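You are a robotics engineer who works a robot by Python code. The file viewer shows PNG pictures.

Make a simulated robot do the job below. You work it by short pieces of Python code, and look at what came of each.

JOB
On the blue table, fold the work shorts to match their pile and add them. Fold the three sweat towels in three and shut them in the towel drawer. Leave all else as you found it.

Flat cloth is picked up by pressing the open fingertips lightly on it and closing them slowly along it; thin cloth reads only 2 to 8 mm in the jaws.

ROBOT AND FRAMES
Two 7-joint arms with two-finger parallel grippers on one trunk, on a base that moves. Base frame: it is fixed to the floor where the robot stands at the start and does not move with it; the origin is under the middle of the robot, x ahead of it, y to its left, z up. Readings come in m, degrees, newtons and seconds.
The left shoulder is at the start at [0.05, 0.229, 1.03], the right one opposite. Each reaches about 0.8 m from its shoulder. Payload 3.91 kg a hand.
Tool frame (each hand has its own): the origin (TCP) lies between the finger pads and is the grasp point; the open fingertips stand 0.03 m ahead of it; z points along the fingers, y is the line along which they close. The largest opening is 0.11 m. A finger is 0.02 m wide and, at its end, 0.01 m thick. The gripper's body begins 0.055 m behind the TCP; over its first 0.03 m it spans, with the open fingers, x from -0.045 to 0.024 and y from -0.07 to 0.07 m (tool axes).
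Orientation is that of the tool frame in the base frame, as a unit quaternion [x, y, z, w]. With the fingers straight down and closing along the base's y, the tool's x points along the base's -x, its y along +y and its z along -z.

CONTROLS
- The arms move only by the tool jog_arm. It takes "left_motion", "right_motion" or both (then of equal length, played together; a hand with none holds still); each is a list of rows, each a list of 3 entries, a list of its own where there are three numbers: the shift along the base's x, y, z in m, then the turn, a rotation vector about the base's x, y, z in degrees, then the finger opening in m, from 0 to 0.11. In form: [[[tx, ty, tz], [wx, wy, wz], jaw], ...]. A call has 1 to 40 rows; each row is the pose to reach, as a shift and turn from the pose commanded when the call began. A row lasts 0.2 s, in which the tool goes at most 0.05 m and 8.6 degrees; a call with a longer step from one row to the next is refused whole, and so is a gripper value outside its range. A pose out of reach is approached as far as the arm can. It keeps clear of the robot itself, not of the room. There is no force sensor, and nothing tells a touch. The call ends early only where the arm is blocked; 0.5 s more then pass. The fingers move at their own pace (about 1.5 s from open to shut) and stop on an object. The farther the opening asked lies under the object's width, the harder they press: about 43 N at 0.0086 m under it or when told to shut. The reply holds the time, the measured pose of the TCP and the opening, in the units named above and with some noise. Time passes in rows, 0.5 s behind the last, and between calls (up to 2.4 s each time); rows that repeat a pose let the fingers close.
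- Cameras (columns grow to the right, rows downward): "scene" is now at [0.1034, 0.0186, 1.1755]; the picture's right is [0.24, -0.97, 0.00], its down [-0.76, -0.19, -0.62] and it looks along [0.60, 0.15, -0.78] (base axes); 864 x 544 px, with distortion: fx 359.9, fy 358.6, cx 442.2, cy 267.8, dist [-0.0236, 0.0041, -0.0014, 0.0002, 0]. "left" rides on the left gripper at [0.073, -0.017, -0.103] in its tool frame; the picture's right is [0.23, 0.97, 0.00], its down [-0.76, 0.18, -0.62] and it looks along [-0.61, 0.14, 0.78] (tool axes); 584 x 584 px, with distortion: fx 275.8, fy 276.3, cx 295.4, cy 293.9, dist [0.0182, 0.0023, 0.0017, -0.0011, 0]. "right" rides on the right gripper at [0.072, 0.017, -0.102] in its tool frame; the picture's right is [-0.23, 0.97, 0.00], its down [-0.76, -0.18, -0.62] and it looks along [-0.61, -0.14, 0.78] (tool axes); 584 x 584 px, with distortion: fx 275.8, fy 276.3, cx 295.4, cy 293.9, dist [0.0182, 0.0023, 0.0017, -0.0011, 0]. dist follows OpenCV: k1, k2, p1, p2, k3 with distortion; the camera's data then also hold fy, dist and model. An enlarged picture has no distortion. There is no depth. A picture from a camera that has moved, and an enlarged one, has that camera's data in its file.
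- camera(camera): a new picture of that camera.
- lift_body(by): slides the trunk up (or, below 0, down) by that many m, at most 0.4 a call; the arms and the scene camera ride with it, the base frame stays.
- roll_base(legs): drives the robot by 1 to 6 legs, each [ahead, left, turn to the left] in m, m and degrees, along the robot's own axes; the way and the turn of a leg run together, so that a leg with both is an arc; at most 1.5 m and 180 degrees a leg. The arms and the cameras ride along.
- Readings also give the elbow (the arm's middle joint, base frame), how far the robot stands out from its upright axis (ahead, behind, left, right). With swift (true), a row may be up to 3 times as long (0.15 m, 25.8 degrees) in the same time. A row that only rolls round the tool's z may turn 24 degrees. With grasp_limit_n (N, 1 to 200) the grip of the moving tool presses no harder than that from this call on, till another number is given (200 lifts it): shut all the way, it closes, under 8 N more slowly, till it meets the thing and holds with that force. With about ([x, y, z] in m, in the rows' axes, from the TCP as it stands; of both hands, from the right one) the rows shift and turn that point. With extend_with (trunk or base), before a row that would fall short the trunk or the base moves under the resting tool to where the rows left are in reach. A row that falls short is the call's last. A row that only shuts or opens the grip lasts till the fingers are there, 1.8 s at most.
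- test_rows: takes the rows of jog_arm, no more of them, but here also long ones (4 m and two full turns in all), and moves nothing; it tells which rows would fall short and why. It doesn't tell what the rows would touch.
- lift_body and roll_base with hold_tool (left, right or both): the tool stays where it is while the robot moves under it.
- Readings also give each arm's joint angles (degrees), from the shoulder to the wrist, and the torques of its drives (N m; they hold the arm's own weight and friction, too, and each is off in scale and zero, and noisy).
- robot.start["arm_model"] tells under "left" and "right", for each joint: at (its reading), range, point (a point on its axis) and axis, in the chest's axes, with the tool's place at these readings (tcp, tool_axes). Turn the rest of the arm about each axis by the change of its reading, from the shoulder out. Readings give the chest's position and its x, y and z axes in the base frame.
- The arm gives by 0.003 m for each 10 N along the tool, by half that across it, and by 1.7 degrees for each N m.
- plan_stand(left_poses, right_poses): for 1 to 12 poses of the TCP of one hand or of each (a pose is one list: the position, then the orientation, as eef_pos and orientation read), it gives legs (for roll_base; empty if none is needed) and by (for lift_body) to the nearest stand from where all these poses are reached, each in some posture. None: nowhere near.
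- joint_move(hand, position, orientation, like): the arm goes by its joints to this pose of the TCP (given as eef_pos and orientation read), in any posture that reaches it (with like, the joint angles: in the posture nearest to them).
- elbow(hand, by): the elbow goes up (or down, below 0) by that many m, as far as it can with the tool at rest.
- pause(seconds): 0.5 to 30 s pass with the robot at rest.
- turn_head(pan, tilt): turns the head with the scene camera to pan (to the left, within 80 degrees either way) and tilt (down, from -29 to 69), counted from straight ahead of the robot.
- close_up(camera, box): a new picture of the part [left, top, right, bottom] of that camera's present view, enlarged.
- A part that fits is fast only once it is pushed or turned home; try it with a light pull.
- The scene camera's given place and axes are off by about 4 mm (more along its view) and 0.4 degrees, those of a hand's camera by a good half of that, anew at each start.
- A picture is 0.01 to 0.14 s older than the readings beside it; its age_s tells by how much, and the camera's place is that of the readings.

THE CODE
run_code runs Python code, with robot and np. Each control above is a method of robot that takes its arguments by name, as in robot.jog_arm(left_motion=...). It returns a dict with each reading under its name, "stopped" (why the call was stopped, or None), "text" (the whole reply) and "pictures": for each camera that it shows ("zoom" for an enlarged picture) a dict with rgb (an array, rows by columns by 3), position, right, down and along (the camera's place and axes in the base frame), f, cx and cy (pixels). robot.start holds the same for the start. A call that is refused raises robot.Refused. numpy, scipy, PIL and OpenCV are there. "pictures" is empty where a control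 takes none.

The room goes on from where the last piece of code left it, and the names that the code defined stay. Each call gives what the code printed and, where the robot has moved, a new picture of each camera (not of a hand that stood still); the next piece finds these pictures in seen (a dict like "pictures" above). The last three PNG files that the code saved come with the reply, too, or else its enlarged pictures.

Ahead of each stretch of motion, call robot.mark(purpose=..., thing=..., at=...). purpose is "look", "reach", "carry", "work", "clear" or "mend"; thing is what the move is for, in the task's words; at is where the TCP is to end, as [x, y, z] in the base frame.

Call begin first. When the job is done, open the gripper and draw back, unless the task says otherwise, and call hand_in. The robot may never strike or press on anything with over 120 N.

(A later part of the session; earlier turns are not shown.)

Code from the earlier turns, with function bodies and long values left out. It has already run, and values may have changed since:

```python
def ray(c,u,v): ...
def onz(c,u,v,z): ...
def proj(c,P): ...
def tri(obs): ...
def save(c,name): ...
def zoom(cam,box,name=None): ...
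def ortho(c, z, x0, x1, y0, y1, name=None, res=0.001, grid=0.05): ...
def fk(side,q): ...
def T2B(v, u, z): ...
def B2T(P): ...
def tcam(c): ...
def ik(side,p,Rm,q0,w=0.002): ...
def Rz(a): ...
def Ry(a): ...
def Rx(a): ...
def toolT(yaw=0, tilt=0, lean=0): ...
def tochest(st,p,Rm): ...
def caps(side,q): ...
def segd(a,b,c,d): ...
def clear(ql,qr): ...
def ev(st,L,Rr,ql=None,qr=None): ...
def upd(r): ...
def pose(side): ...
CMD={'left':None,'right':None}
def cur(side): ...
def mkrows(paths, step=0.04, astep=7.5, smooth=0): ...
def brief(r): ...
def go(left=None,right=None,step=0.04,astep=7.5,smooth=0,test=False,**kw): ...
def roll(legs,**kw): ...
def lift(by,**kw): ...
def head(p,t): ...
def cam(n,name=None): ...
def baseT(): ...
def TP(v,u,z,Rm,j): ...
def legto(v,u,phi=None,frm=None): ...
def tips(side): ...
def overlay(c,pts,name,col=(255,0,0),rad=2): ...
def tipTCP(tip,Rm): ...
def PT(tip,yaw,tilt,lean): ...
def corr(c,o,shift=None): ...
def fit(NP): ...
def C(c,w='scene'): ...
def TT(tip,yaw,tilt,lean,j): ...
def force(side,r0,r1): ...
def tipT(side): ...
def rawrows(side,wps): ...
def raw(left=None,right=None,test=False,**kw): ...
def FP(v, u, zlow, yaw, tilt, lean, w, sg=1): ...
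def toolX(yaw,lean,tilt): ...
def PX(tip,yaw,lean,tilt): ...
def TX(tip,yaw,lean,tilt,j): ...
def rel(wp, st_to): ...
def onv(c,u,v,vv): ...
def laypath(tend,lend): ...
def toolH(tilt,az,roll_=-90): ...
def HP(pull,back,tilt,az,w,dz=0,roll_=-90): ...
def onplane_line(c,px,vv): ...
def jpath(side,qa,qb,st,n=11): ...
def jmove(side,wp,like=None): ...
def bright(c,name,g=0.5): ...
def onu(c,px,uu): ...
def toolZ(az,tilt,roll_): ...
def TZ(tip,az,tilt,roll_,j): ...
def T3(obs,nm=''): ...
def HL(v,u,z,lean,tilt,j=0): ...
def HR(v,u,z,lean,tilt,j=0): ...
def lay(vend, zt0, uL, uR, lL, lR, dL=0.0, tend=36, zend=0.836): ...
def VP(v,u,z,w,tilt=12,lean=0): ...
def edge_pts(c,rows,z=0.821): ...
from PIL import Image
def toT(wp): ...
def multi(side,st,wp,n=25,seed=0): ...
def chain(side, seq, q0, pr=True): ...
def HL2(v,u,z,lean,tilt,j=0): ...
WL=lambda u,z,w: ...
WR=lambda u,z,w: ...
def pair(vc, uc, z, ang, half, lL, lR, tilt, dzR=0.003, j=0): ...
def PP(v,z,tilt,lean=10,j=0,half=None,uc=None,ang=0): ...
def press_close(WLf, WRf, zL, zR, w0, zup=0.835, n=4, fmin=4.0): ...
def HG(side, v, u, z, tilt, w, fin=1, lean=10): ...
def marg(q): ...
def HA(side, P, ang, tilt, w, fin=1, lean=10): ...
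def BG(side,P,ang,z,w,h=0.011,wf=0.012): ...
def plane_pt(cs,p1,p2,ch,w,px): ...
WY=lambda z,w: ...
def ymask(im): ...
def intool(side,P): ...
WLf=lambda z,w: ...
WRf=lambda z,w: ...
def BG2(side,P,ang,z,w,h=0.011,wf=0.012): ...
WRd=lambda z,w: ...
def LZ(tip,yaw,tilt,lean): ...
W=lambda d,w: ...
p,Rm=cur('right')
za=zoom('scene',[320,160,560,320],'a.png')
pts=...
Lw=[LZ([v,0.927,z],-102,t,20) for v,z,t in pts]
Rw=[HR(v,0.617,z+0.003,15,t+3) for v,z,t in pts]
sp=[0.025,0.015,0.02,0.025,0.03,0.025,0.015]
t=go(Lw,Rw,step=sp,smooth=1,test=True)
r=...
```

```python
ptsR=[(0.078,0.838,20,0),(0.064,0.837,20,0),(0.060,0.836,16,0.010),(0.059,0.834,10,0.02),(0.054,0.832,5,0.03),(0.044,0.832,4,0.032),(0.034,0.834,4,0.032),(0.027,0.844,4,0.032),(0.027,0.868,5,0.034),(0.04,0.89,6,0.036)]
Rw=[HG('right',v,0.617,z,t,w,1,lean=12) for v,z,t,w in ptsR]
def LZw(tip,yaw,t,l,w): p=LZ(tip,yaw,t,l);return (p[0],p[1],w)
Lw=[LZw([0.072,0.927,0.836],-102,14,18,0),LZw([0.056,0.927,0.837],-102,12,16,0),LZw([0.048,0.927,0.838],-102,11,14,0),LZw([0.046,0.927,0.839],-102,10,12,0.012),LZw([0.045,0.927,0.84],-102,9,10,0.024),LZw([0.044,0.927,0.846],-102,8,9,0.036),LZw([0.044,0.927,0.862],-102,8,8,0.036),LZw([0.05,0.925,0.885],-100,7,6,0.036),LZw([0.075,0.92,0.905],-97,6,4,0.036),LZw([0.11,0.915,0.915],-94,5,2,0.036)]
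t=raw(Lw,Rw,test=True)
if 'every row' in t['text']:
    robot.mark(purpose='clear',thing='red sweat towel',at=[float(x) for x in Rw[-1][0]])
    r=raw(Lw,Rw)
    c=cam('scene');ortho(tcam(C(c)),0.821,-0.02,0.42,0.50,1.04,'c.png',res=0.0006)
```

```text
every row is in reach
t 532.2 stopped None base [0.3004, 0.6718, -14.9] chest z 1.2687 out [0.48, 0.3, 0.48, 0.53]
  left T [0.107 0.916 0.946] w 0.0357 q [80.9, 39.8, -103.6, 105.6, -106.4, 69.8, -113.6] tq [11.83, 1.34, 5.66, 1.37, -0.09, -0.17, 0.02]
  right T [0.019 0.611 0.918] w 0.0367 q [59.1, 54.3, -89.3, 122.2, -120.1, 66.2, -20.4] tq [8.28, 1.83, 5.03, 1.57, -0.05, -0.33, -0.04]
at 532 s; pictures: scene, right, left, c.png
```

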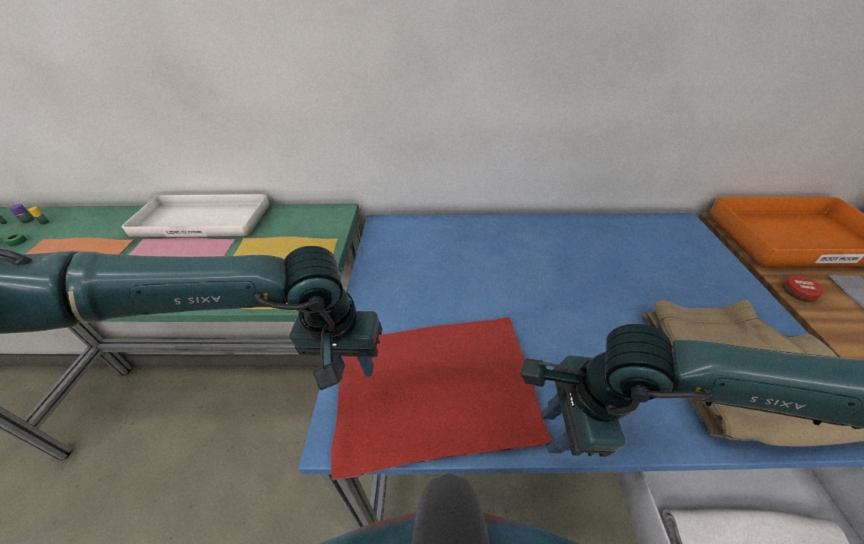

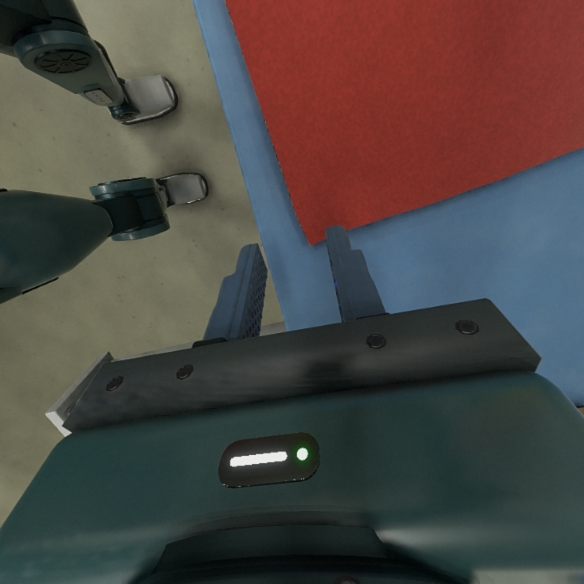

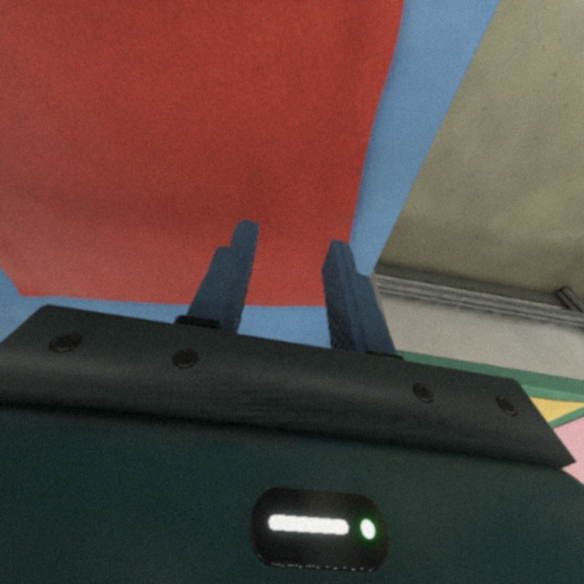

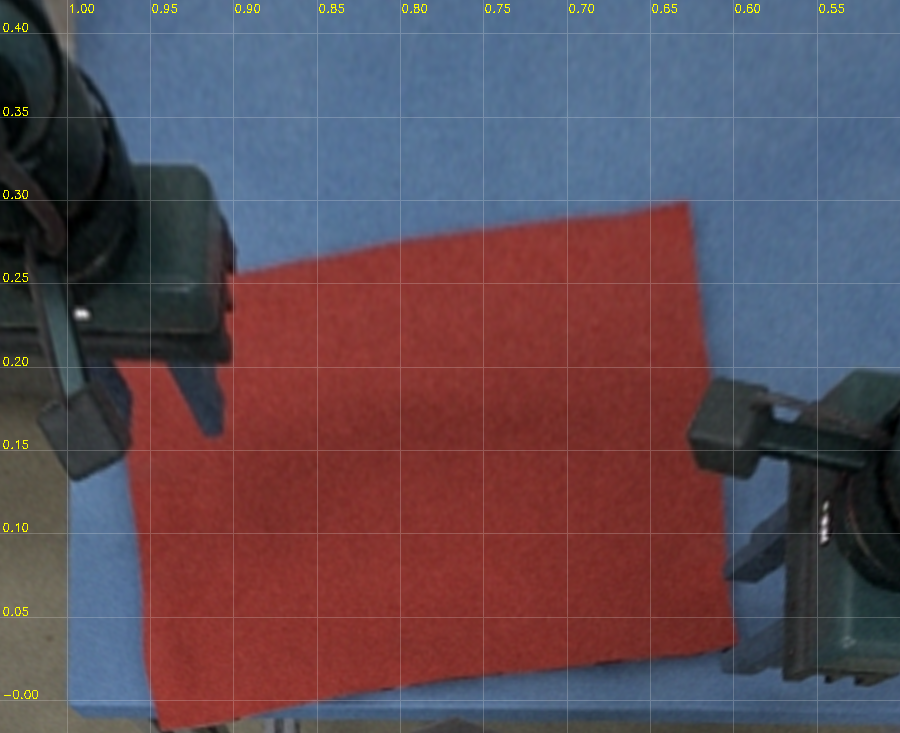

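```python
AE=6.4;AN=-90+AE;e_=np.array([np.cos(np.radians(AE)),np.sin(np.radians(AE))]);n_=np.array([-e_[1],e_[0]])
cF=np.array([0.299,0.627]);cN=onz(tcam(C(seen['right'],'right')),312,246,0.821)[:2];print(cN)
def PW(side,corner,z,w,w0=0.034,out=0.001,tilt=-3):
    # the outer finger starts 'out' beyond the edge; the inner finger stays still
    P=corner+e_*(-0.014 if side=='left' else 0.014)+n_*(w0-out)
    p,Rm,_=HA(side,[P[0],P[1],z],AN,tilt,max(w,0.004),-1,lean=6);return (p,Rm,w)
S1=(-0.31,0.77,-35,1.269)
a=chain('left',[(S1,PW('left',cF,0.88,0.034)),(S1,PW('left',cF,0.82,0.034))],[80,27,-100,54,-83,75,-118]);b=chain('right',[(S1,PW('right',cN,0.88,0.034)),(S1,PW('right',cN,0.82,0.034))],[62,1,-85,90,-126,86,51]);print(clear(a[1],b[1]))
print(tipT('left'),B2T(PW('left',cF,0.82,0.034)[0]),B2T(PW('right',cN,0.82,0.034)[0]))
```

```text
[0.035 0.597]
left [  78.   27. -102.   54.  -84.   74. -112.] e 0.0 0.0 margin 41 elbow [ 0.33  0.35 -0.07]
left [  71.   22. -102.   43.  -84.   69. -118.] e 0.0 0.0 margin 41 elbow [ 0.33  0.33 -0.1 ]
right [  59.    6.  -87.   89. -122.   83.   42.] e 0.0 0.0 margin 29 elbow [ 0.32 -0.24 -0.16]
right [  54.    5.  -90.   82. -126.   76.   39.] e 0.0 0.0 margin 28 elbow [ 0.3  -0.23 -0.18]
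0.06517520074040817
[0.11  0.915 0.916] [0.287 0.64  0.849] [0.045 0.613 0.849]
at 532 s; pictures: none, as the robot has not moved
```

```python
robot.mark(purpose='reach',thing='red sweat towel: right corners',at=[float(x) for x in PW('left',cF,0.82,0.034)[0]])
r=roll([legto(-0.315,0.775,-35)],hold_tool='both');print(baseT())
if not r['stopped']:
    Lw=[LZw([0.22,0.79,0.915],-88,-2,0,0.034),PW('left',cF,0.875,0.034)];Rw=[HA('right',[0.035,0.615,0.89],-42,0,0.034,0,lean=9),PW('right',cN,0.878,0.034)]
    r0=go(Lw,Rw,step=0.035,astep=8,smooth=1)
    cl=cam('left');cr=cam('right')
    a=ortho(tcam(C(cl,'left')),0.821,0.20,0.38,0.54,0.72,res=0.0003,grid=0.02)
    b=ortho(tcam(C(cr,'right')),0.821,-0.03,0.15,0.52,0.70,res=0.0003,grid=0.02)
    Image.fromarray(np.hstack([a,b])).save('a.png')
```

```text
t 537.6 stopped None base [0.3148, 0.6697, -48.9] chest z 1.2688 out [0.43, 0.3, 0.6, 0.34]
  left T [0.107 0.917 0.945] w 0.0357 q [73.6, 93.1, -107.4, 135.1, -120.1, 63.7, -100.0] tq [3.85, 3.63, 4.24, 1.79, -0.02, -0.05, -0.01]
  right T [0.019 0.611 0.918] w 0.0367 q [64.9, 13.6, -92.2, 96.1, -111.7, 71.8, -42.0] tq [11.98, -1.7, 6.26, 1.56, 0.03, -0.27, 0.02]
[ -0.316   0.776 -34.9  ]
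t 540.2 stopped None base [0.3148, 0.6696, -48.9] chest z 1.2684 out [0.64, 0.3, 0.4, 0.3]
  left T [0.286 0.639 0.904] w 0.0338 q [74.8, 24.6, -96.6, 48.8, -87.6, 76.7, -114.6] tq [15.72, 1.69, 4.12, 0.0, 0.03, 0.0, 0.06]
  right T [0.045 0.613 0.906] w 0.0342 q [57.3, 6.1, -84.3, 88.4, -124.1, 83.9, 39.5] tq [11.45, -2.08, 5.44, 2.53, -0.1, -0.24, -0.06]
at 540 s; pictures: scene, right, left, a.png
```

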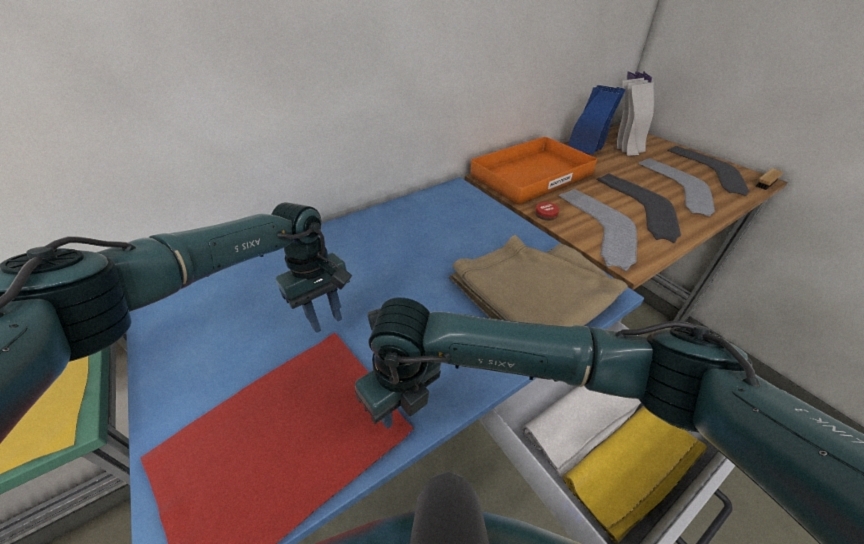

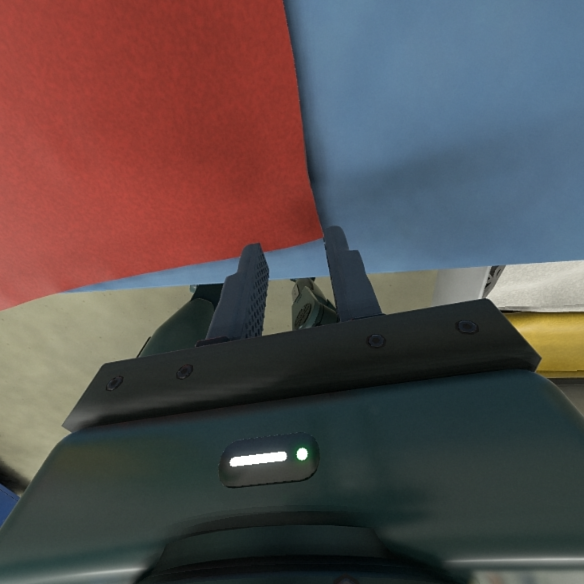

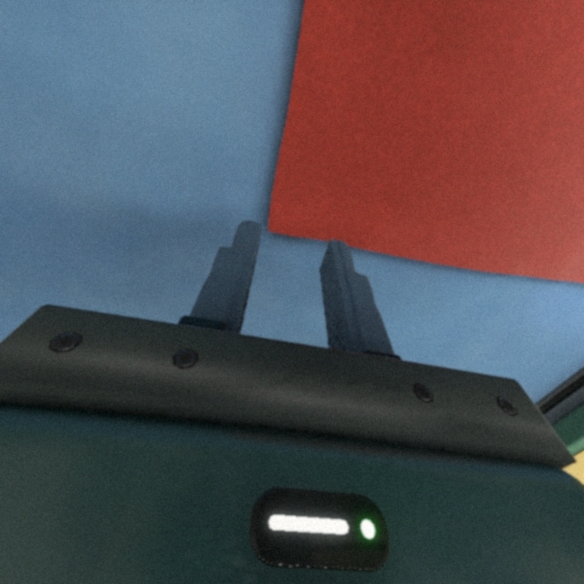

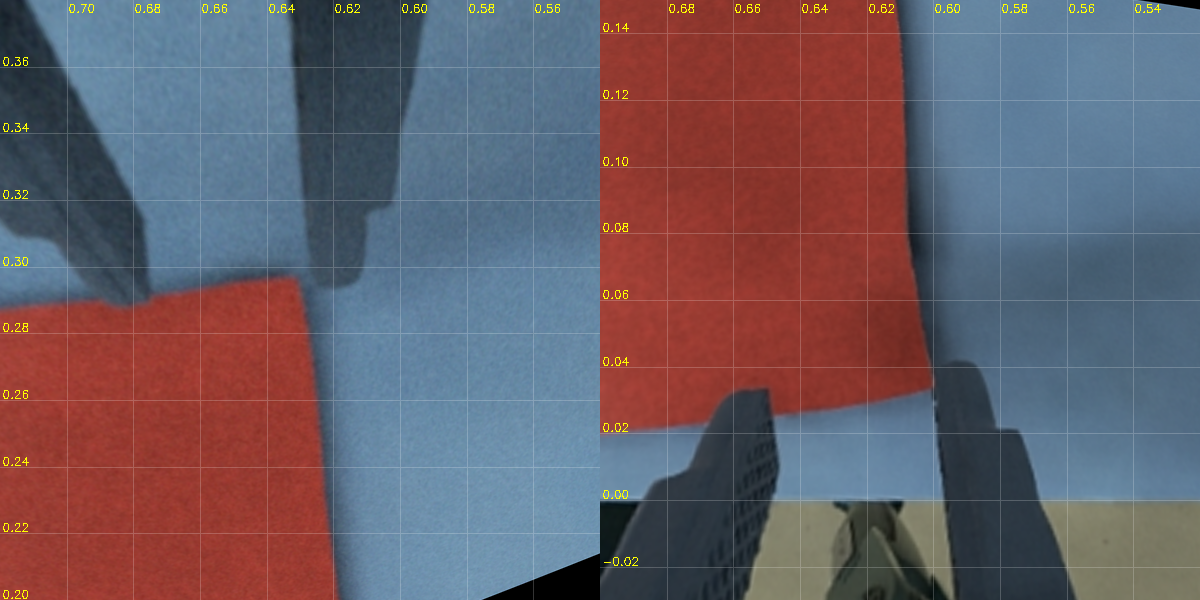

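```python
cF=np.array([0.297,0.631]);cN=np.array([0.034,0.600])
r=press_close(lambda z,w:PW('left',cF,z,w),lambda z,w:PW('right',cN,z,w),0.8175,0.821,0.034,n=5)
```

```text
t 541.3 stopped None base [0.3147, 0.6697, -48.9] chest z 1.2685 out [0.64, 0.3, 0.38, 0.3]
  left T [0.284 0.644 0.851] w 0.0336 q [69.2, 20.5, -96.7, 39.8, -88.1, 71.6, -119.2] tq [11.08, 1.45, 2.39, -0.5, -0.09, -0.42, 0.01]
  right T [0.043 0.616 0.855] w 0.0342 q [53.4, 4.8, -87.5, 81.9, -127.7, 77.6, 37.4] tq [7.1, -2.75, 2.61, 0.44, 0.04, -0.55, -0.05]
[-0.7  0.7 10. ] [-2.1 -2.6 12.7] [0.281 0.645 0.822] [0.046 0.618 0.825]
t 543.0 stopped None base [0.3148, 0.6696, -48.9] chest z 1.2683 out [0.63, 0.3, 0.4, 0.3]
  left T [0.283 0.657 0.851] w 0.0038 q [69.3, 24.2, -96.9, 45.3, -88.6, 71.0, -117.7] tq [11.28, 2.36, 1.97, -0.98, -0.18, 0.25, 0.02]
  right T [0.043 0.629 0.855] w 0.0032 q [53.0, 3.2, -87.8, 81.6, -128.0, 78.2, 38.6] tq [7.29, -2.91, 3.16, 1.87, 0.34, -0.23, -0.06]
at 543 s; pictures: scene, right, left
```

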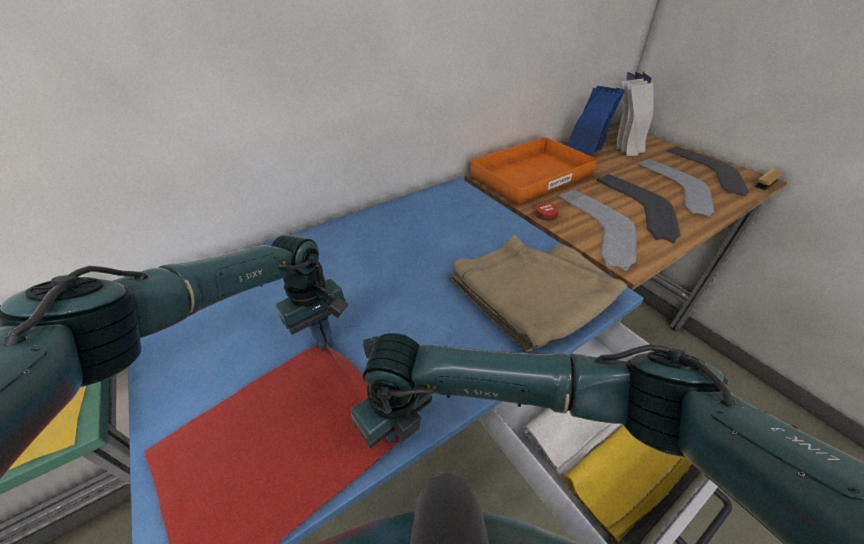

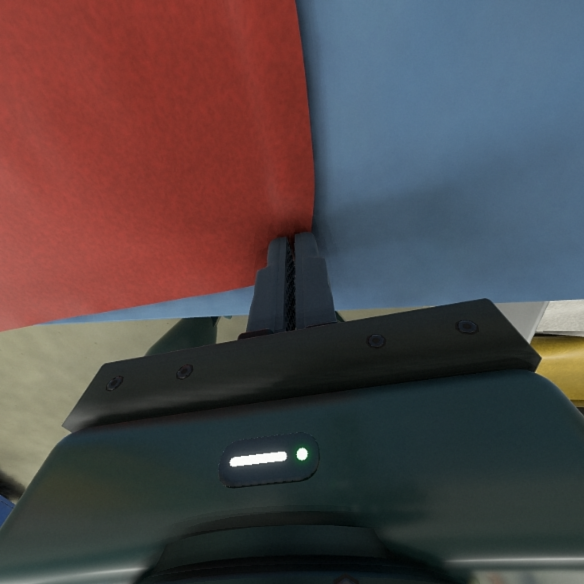

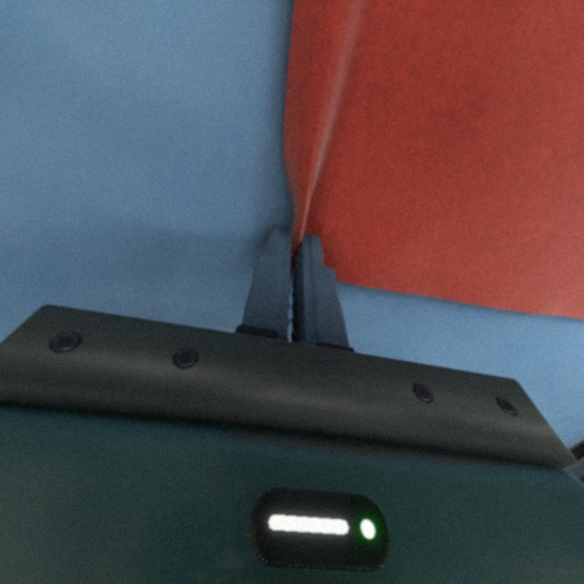

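```python
tl=B2T(CMD['left'][0]+0.03*CMD['left'][1][:,2]);tr=B2T(CMD['right'][0]+0.03*CMD['right'][1][:,2]);mid=(tl+tr)/2;HF=np.linalg.norm((tl-tr)[:2])/2-0.0005;print(mid,HF)
pp=[pair(mid[0],mid[1]+0.002,0.84,AN,HF,6,6,-3),pair(mid[0]+0.003,mid[1]+0.008,0.92,-79,HF,6,7,2),pair(0.175,0.675,1.03,-60,HF,7,9,10),pair(0.195,0.705,1.14,-33,HF,10,10,18),pair(0.215,0.73,1.235,-10,HF,10,10,25)]
sp=[0.02,0.03,0.035,0.035,0.035]
t=go([p[0] for p in pp],[p[1] for p in pp],step=sp,smooth=1,test=True)
if 'every row' in t['text']:
    robot.mark(purpose='work',thing='red sweat towel: lift by a short edge to lay it lengthwise',at=[float(x) for x in pp[-1][0][0]])
    r=go([p[0] for p in pp],[p[1] for p in pp],step=sp,smooth=1)
    if not r['stopped'] and min(r['left_grip_width'],r['right_grip_width'])>0.002:
        r=roll([legto(-0.312,0.775,0)],hold_tool='both')
        U0=0.765;p=PP(0.31,1.25,25)
        r=go([p[0]],[p[1]],step=0.02,astep=4)
        r=lift(1.19-r['chest position'][2])
print(baseT(),tipT('left'),tipT('right'))
```

```text
[0.162 0.646 0.819] 0.11791059498656846
every row is in reach
t 546.5 stopped None base [0.3147, 0.6697, -48.9] chest z 1.2683 out [0.54, 0.3, 0.6, 0.3]
  left T [0.223 0.854 1.261] w 0.0038 q [105.9, 82.8, -73.0, 120.3, -88.9, 96.6, -30.3] tq [6.23, -2.4, 4.95, -2.25, -0.43, -0.34, 0.1]
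  right T [0.181 0.612 1.265] w 0.0029 q [97.5, -6.6, -66.9, 67.2, -103.8, 89.3, -44.2] tq [14.0, 0.89, 5.82, -0.58, -0.3, -0.46, -0.11]
t 552.1 stopped None base [0.3185, 0.6657, -13.5] chest z 1.2689 out [0.57, 0.3, 0.44, 0.49]
  left T [0.224 0.856 1.261] w 0.0038 q [103.4, 30.5, -78.9, 90.9, -91.0, 84.3, -40.2] tq [13.68, 0.31, 6.16, -1.75, -0.14, -0.38, 0.12]
  right T [0.182 0.613 1.264] w 0.0029 q [91.3, 41.0, -59.9, 106.8, -101.8, 102.3, -21.1] tq [11.77, -0.08, 5.88, -1.58, -0.31, -0.28, -0.13]
t 554.1 stopped None base [0.3185, 0.6657, -13.5] chest z 1.2689 out [0.64, 0.3, 0.41, 0.42]
  left T [0.296 0.888 1.277] w 0.0038 q [104.7, 25.0, -80.3, 71.5, -93.7, 84.8, -45.2] tq [15.14, 1.03, 5.72, -1.15, -0.2, -0.57, 0.1]
  right T [0.297 0.642 1.28 ] w 0.0027 q [95.3, 26.0, -63.2, 73.2, -105.1, 94.4, -47.7] tq [15.0, 0.47, 6.14, 0.06, -0.19, -0.51, -0.11]
t 555.6 stopped None base [0.3185, 0.6658, -13.5] chest z 1.1897 out [0.64, 0.3, 0.41, 0.42]
  left T [0.296 0.888 1.199] w 0.0038 q [104.9, 24.9, -80.5, 71.3, -93.4, 84.8, -45.3] tq [15.13, 1.06, 5.49, -0.83, -0.29, -0.54, 0.2]
  right T [0.297 0.642 1.202] w 0.0027 q [95.3, 25.9, -63.0, 73.0, -105.1, 94.5, -47.9] tq [14.8, 0.79, 5.64, 0.36, -0.29, -0.57, -0.04]
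[-0.312  0.773  0.5  ] [0.309 0.883 1.172] [0.31  0.647 1.175]
at 556 s; pictures: scene, right, left
```

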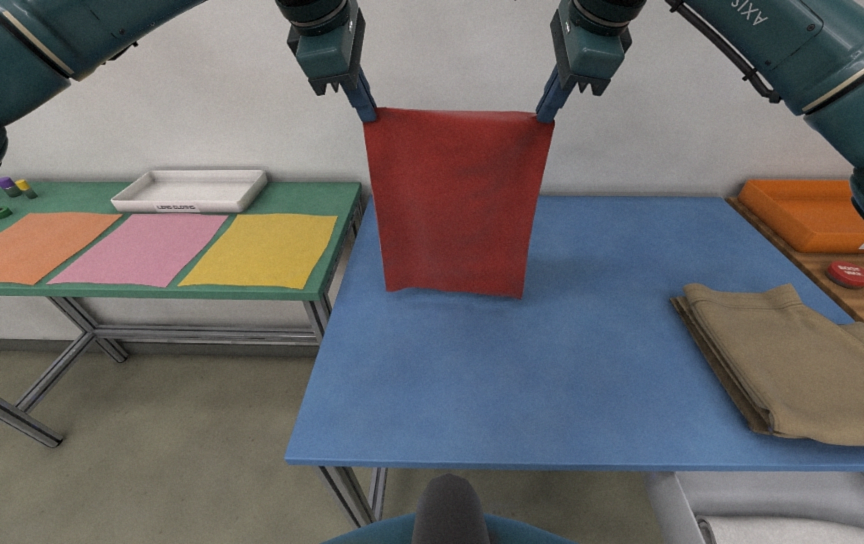

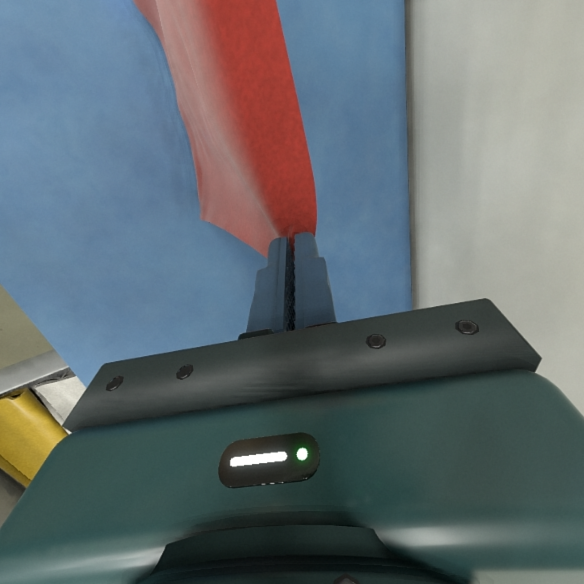

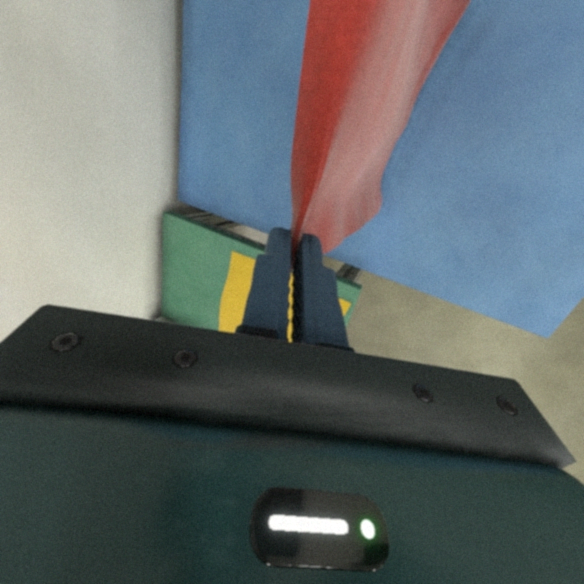

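```python
bl=T3([(seen['scene'],'scene',(386,291)),(seen['left'],'left',(381,205))],'bl');br=T3([(seen['scene'],'scene',(522,297)),(seen['right'],'right',(201,219))],'br')
zt0=1.172-(min(bl[2],br[2])-0.82);print(zt0)
pts=[(0.345,zt0+0.018,27),(0.345,zt0+0.002,27),(0.29,zt0-0.016,25),(0.245,zt0-0.048,25),(0.068,zt0-0.218,20),(0.025,zt0-0.26,15)]
pp=[PP(*p) for p in pts];sp=[0.018,0.014,0.02,0.025,0.03,0.025]
t=go([p[0] for p in pp],[p[1] for p in pp],step=sp,smooth=1,test=True)
if 'every row' in t['text'] and 1.135<zt0<1.165:
    robot.mark(purpose='work',thing='red sweat towel: lay flat on the blue table',at=[float(x) for x in pp[-1][0][0]])
    r=go([p[0] for p in pp],[p[1] for p in pp],step=sp,smooth=1)
    c=cam('scene');ortho(tcam(C(c)),0.821,-0.05,0.40,0.52,1.02,'c.png',res=0.0006)
```

```text
bl [0.3   0.89  0.842] [0.003 0.003]
br [0.279 0.634 0.849] [0. 0.]
1.1496947289571886
every row is in reach
t 562.6 stopped None base [0.3185, 0.6657, -13.5] chest z 1.1874 out [0.37, 0.3, 0.51, 0.53]
  left T [0.018 0.888 0.917] w 0.0038 q [76.8, 47.4, -98.2, 136.7, -124.7, 74.5, 1.8] tq [9.68, 0.93, 4.96, 1.48, -0.04, -0.13, 0.02]
  right T [0.017 0.642 0.92 ] w 0.0027 q [57.3, 52.2, -77.6, 139.0, -127.2, 84.0, -7.0] tq [7.67, 2.51, 4.72, 1.7, -0.2, -0.23, -0.05]
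at 563 s; pictures: scene, right, left, c.png
```

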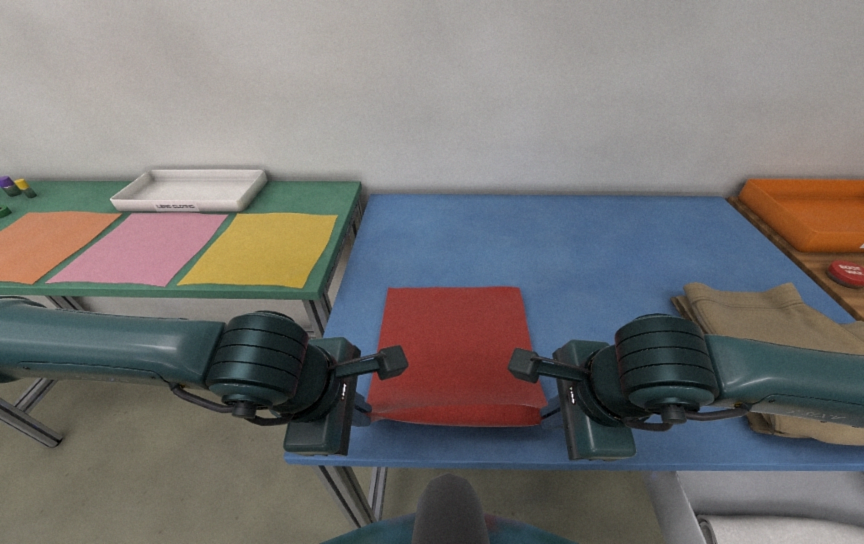

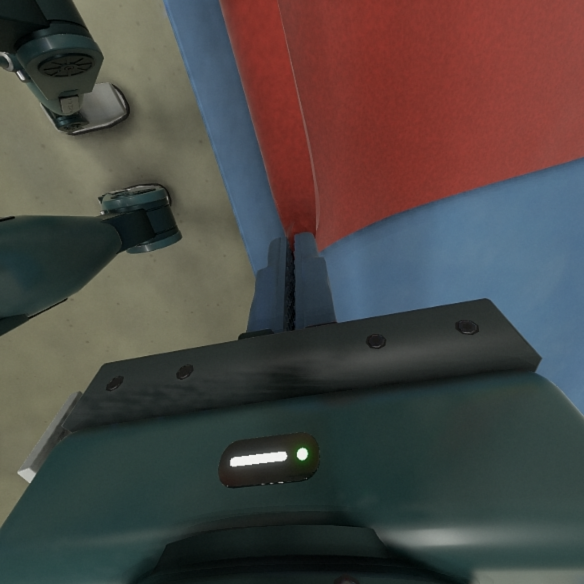

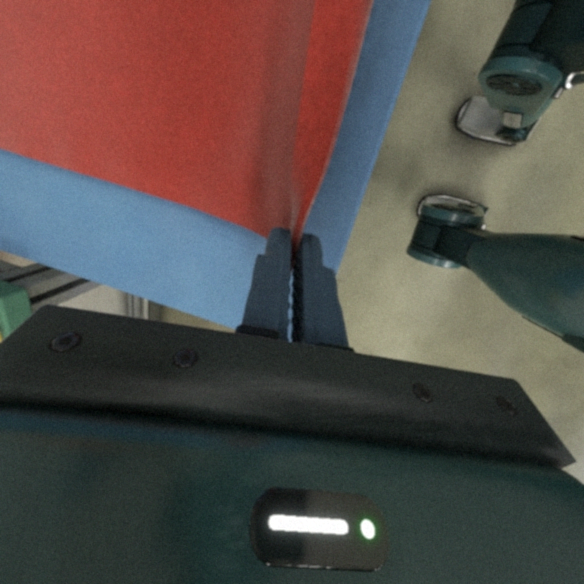

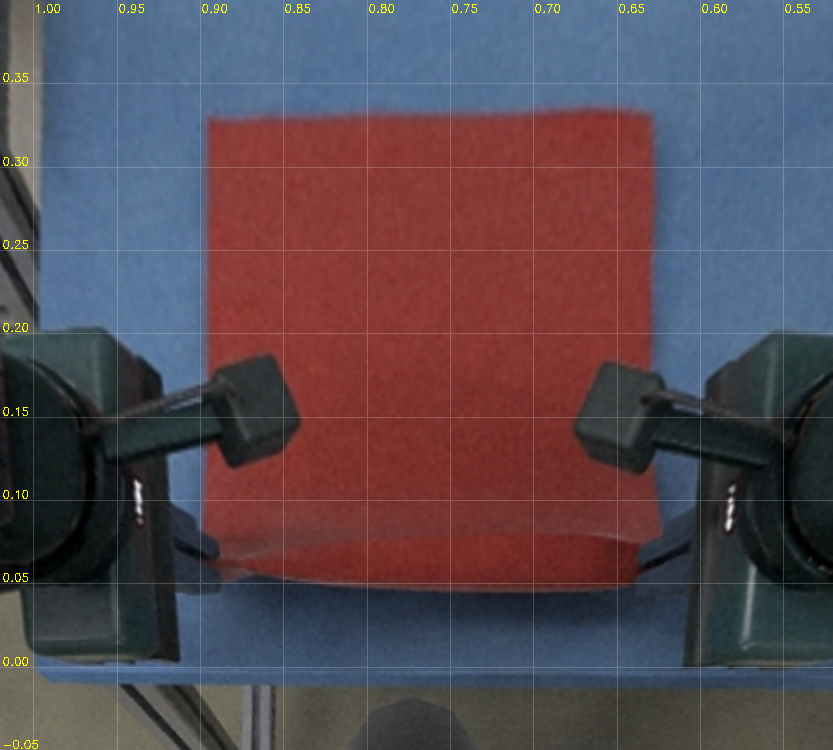

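```python
robot.mark(purpose='work',thing='red sweat towel: fold the near third over',at=[float(x) for x in T2B(0.16,0.88,0.865)])
pts=[(0.062,0.897,14),(0.102,0.893,12),(0.135,0.876,10),(0.155,0.853,8),(0.161,0.834,6)]
Lw=[HL(v,0.7625+HF,z,10,t) for v,z,t in pts];Rw=[HR(v+0.003,0.7625-HF,z+0.003,10,t) for v,z,t in pts]
r=go(Lw,Rw,step=0.016,smooth=1)
c=cam('scene');ortho(tcam(C(c)),0.825,0.0,0.40,0.52,1.02,'c.png',res=0.0006)
```

```text
t 565.3 stopped None base [0.3185, 0.6657, -13.5] chest z 1.1904 out [0.52, 0.3, 0.46, 0.48]
  left T [0.159 0.886 0.862] w 0.0038 q [74.7, 35.7, -95.7, 96.9, -105.2, 65.5, -27.1] tq [13.52, 0.67, 6.28, 0.85, 0.14, -0.04, 0.03]
  right T [0.161 0.64  0.866] w 0.0027 q [60.2, 39.5, -75.7, 98.6, -112.7, 76.5, -33.7] tq [11.92, 2.14, 6.0, 1.6, -0.1, -0.26, -0.01]
at 565 s; pictures: scene, right, left, c.png
```

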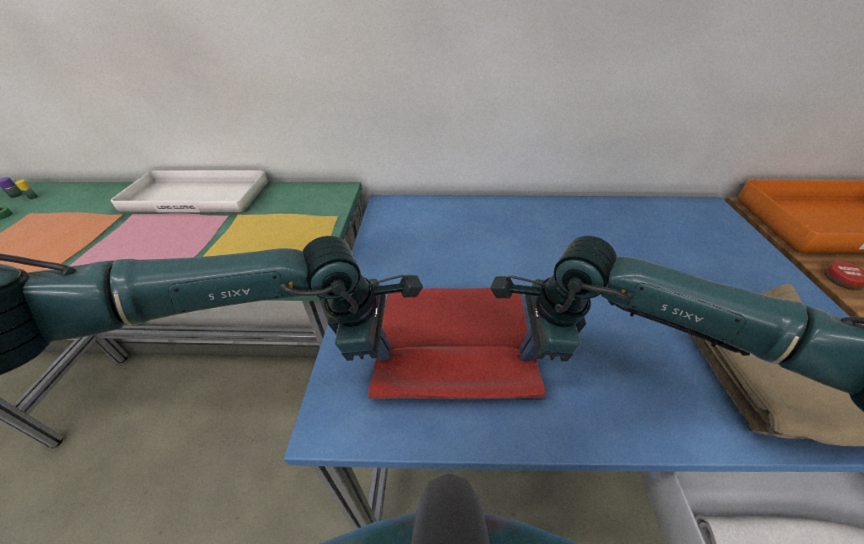

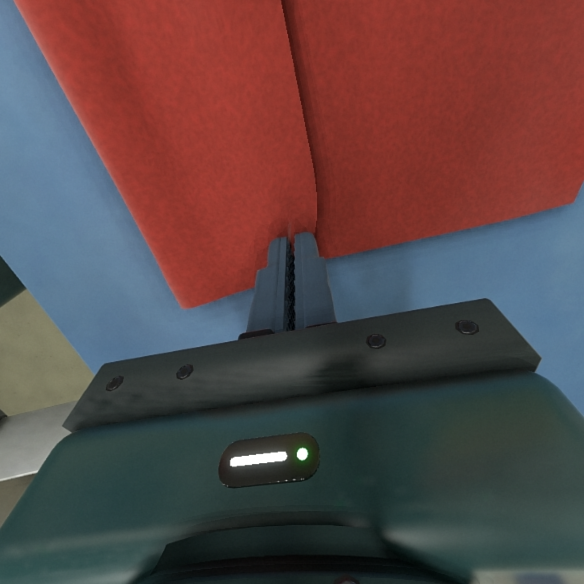

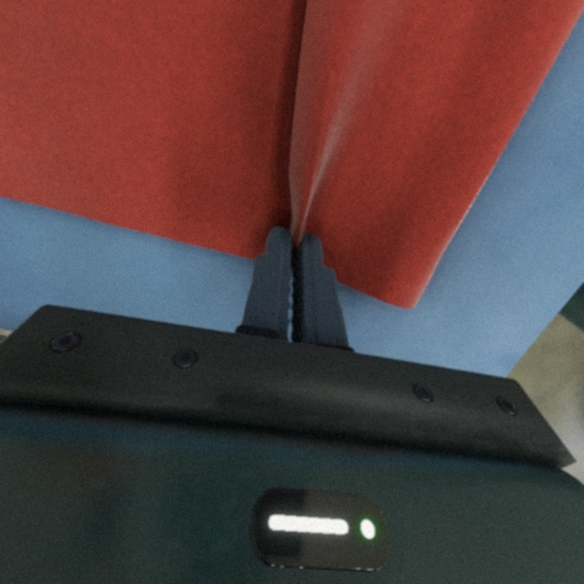

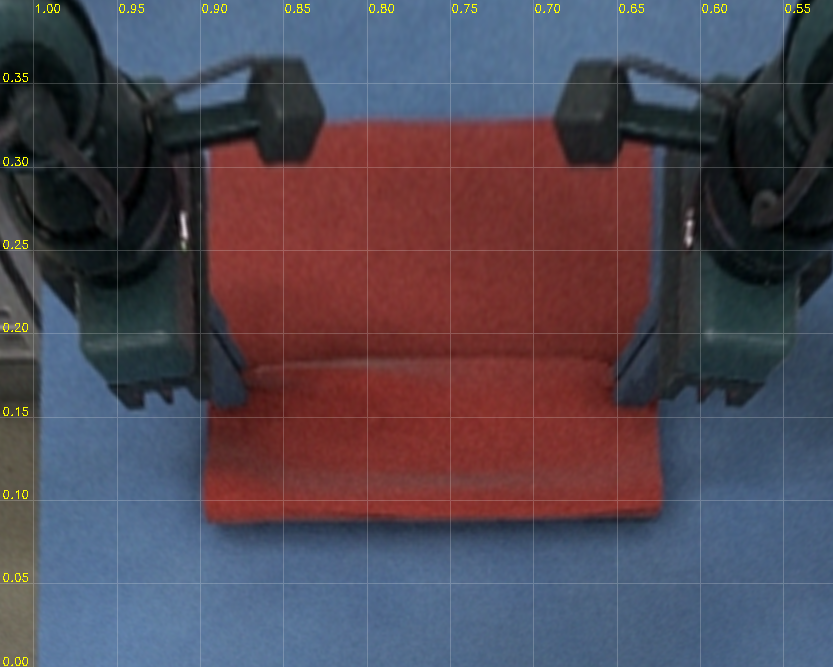

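```python
pts=[(0.166,0.835,4,0),(0.167,0.834,2,0.012),(0.167,0.833,0,0.022),(0.169,0.833,0,0.032),(0.177,0.833,0,0.032),(0.186,0.834,0,0.032),(0.194,0.841,0,0.032),(0.202,0.86,0,0.032),(0.225,0.878,1,0.032),(0.255,0.882,2,0.032),(0.28,0.876,2,0.032)]
Lw=[HG('left',v,0.7625+HF,z,t,w,-1) for v,z,t,w in pts];Rw=[HG('right',v+0.003,0.7625-HF,z+0.003,t,w,-1) for v,z,t,w in pts]
robot.mark(purpose='reach',thing='red sweat towel: far corners',at=[float(x) for x in T2B(0.312,0.882,0.85)])
r=raw(Lw,Rw)
z=zoom('scene',[345,275,565,410],'a.png')
cl=cam('left');cr=cam('right')
a=ortho(tcam(C(cl,'left')),0.821,0.07,0.36,0.76,0.94,res=0.0004,grid=0.02)
b=ortho(tcam(C(cr,'right')),0.821,0.07,0.36,0.59,0.77,res=0.0004,grid=0.02)
Image.fromarray(np.hstack([a,b])).save('b.png')
```

```text
t 567.9 stopped None base [0.3185, 0.6657, -13.5] chest z 1.1904 out [0.66, 0.3, 0.36, 0.38]
  left T [0.295 0.886 0.905] w 0.0321 q [79.4, 16.3, -88.8, 51.4, -89.3, 75.1, -56.6] tq [16.97, 1.09, 4.69, 0.89, 0.09, -0.27, 0.05]
  right T [0.298 0.639 0.908] w 0.0323 q [72.6, 19.3, -72.6, 53.1, -102.0, 82.5, -59.0] tq [16.37, 0.15, 4.85, 1.16, 0.04, -0.24, 0.0]
at 568 s; pictures: scene, right, left, a.png, b.png
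```

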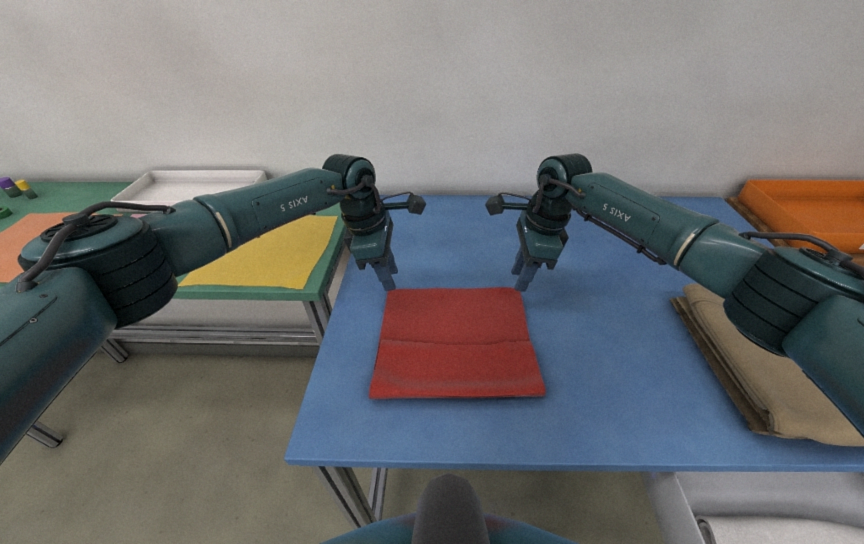

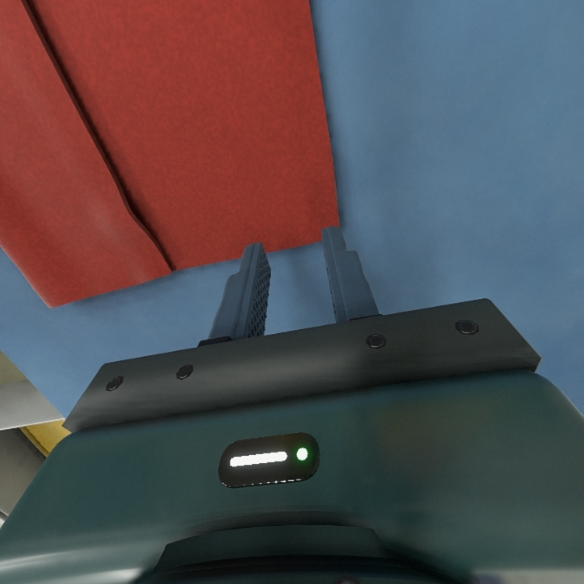

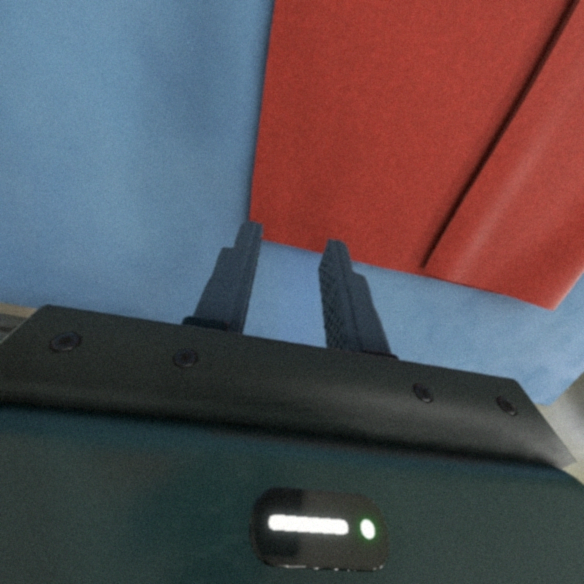

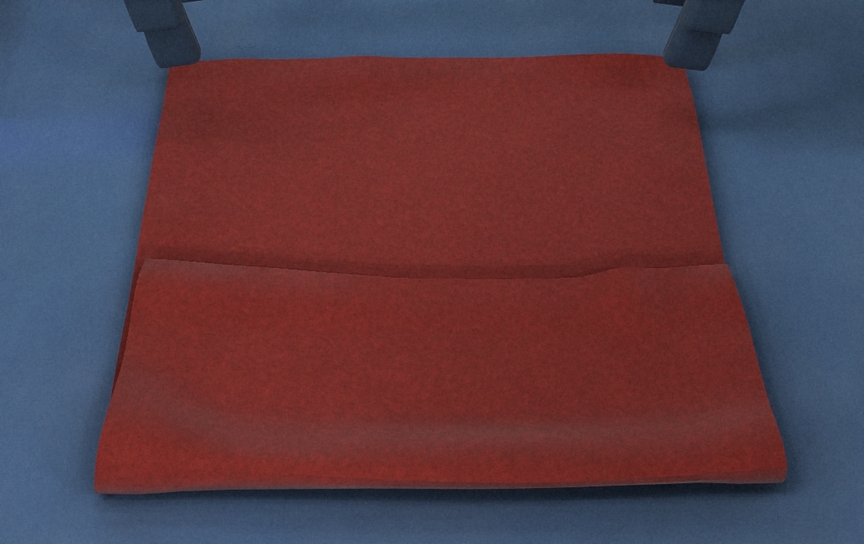

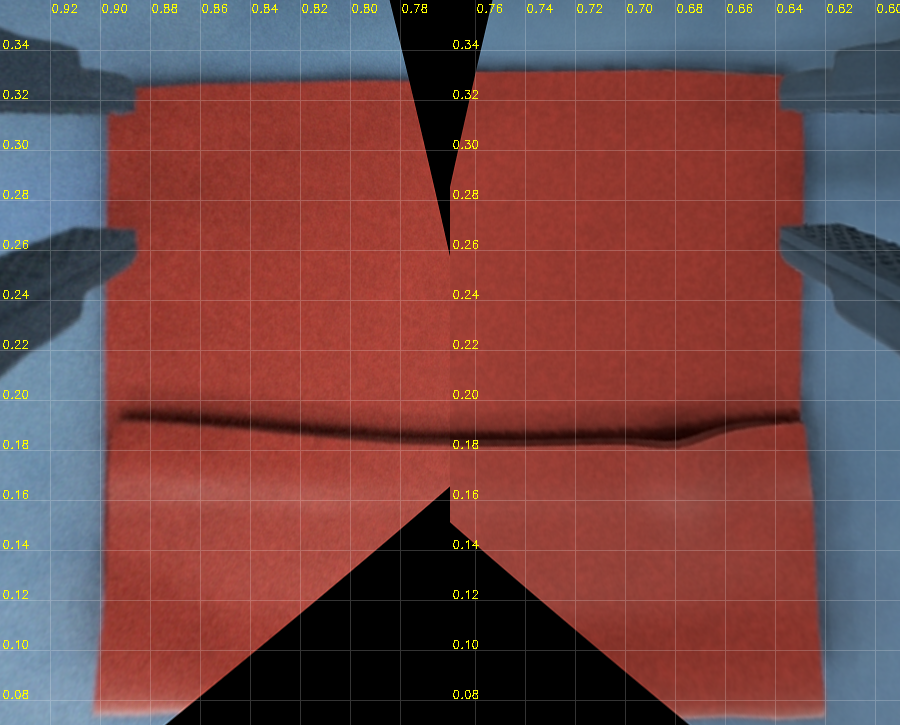

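```python
uL=0.883;uR=0.643
WLf=lambda z,w:HL(0.294+max(w,.004)/2,uL,z,10,0,w);WRf=lambda z,w:HR(0.299+max(w,.004)/2,uR,z,10,0,w)
t=go([WLf(0.85,0.032),WLf(0.8175,0.032)],[WRf(0.85,0.032),WRf(0.821,0.032)],test=True)
if 'every row' in t['text']:
    r=press_close(WLf,WRf,0.8175,0.821,0.032,n=5)
```

```text
every row is in reach
t 569.0 stopped None base [0.3184, 0.6658, -13.5] chest z 1.1909 out [0.68, 0.3, 0.3, 0.33]
  left T [0.31  0.889 0.852] w 0.0321 q [74.5, 6.6, -88.3, 30.1, -88.0, 72.6, -68.8] tq [11.81, -0.46, 1.81, 0.23, 0.02, -0.24, -0.03]
  right T [0.315 0.637 0.855] w 0.0323 q [70.9, 9.9, -73.3, 32.0, -101.5, 77.4, -70.6] tq [11.73, -1.02, 1.78, 0.58, 0.05, -0.32, -0.01]
[-0.1  1.3 10.5] [-0.3 -1.7 10. ] [0.31  0.883 0.822] [0.315 0.643 0.825]
t 570.4 stopped None base [0.3185, 0.6657, -13.5] chest z 1.1906 out [0.67, 0.3, 0.33, 0.36]
  left T [0.298 0.888 0.851] w 0.0032 q [74.5, 11.1, -89.2, 39.7, -89.0, 72.0, -63.1] tq [11.44, 1.25, 1.57, 0.57, 0.02, 0.4, 0.07]
  right T [0.302 0.638 0.855] w 0.0038 q [69.6, 14.2, -73.8, 41.4, -102.0, 78.0, -65.6] tq [10.6, 0.88, 2.33, 0.32, -0.03, 0.41, 0.01]
at 570 s; pictures: scene, right, left
```

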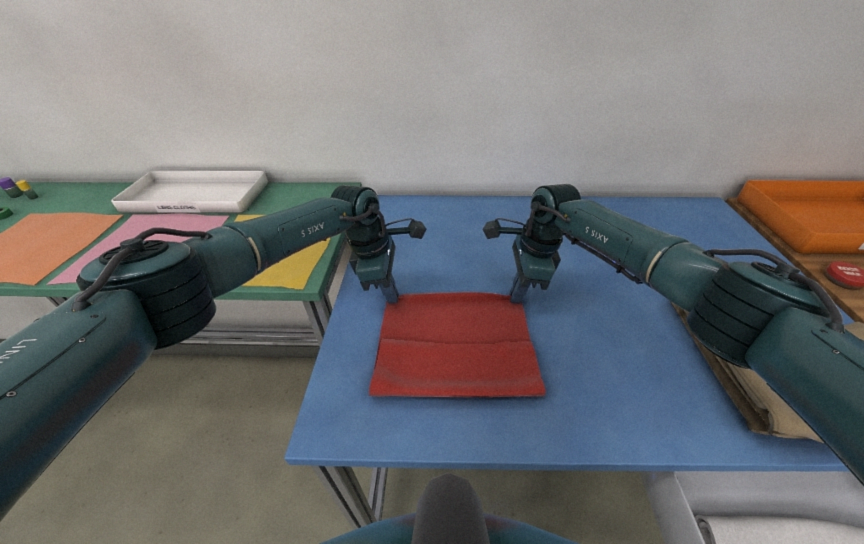

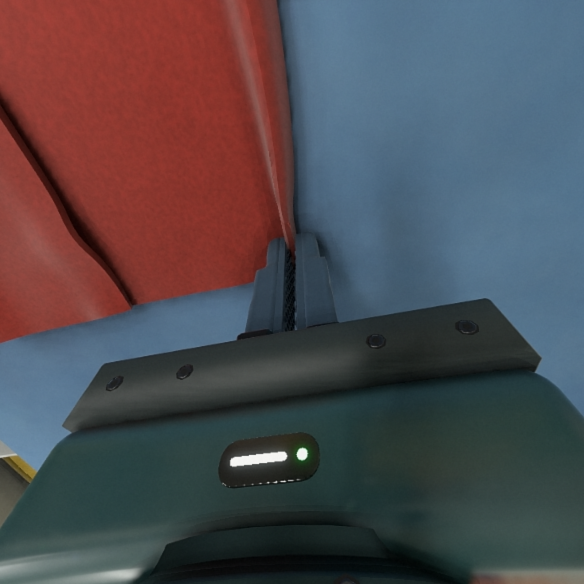

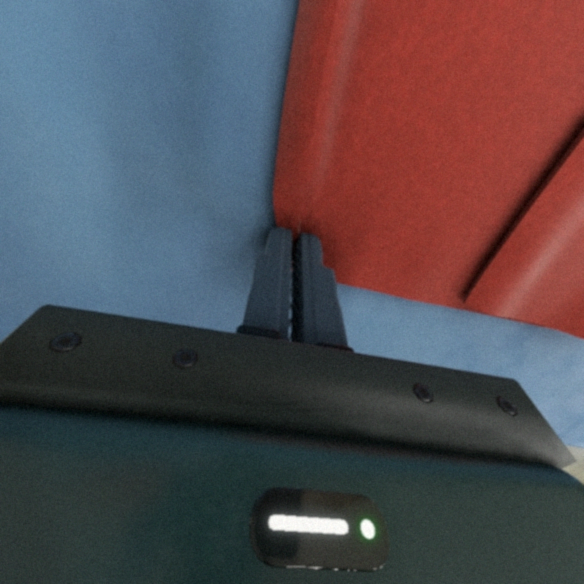

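```python
robot.mark(purpose='work',thing='red sweat towel: fold the far third over',at=[float(x) for x in T2B(0.11,0.888,0.873)])
pts=[(0.294,0.299,0.832,0),(0.283,0.287,0.857,3),(0.254,0.256,0.889,8),(0.212,0.212,0.905,14),(0.168,0.167,0.896,22),(0.138,0.136,0.871,29),(0.126,0.124,0.849,32)]
Lw=[HL(a,uL,z,10,t) for a,b,z,t in pts];Rw=[HR(b,uR,z+0.003,10,t) for a,b,z,t in pts]
t=go(Lw,Rw,step=0.017,smooth=1,test=True)
if 'every row' in t['text']:
    r=go(Lw,Rw,step=0.017,smooth=1)
    c=cam('scene');ortho(tcam(C(c)),0.83,0.0,0.30,0.54,1.0,'c.png',res=0.0005)
```

```text
every row is in reach
t 574.0 stopped None base [0.3185, 0.6657, -13.5] chest z 1.1898 out [0.45, 0.3, 0.5, 0.52]
  left T [0.111 0.888 0.873] w 0.0029 q [70.5, 44.3, -101.7, 122.8, -149.1, 64.9, 0.8] tq [10.24, 1.94, 5.25, 2.37, -0.58, -0.17, 0.07]
  right T [0.108 0.637 0.876] w 0.0038 q [52.6, 50.2, -81.5, 125.5, -150.3, 69.7, -11.9] tq [9.08, 2.7, 5.59, 1.96, -0.46, -0.3, -0.07]
at 574 s; pictures: scene, right, left, c.png
```

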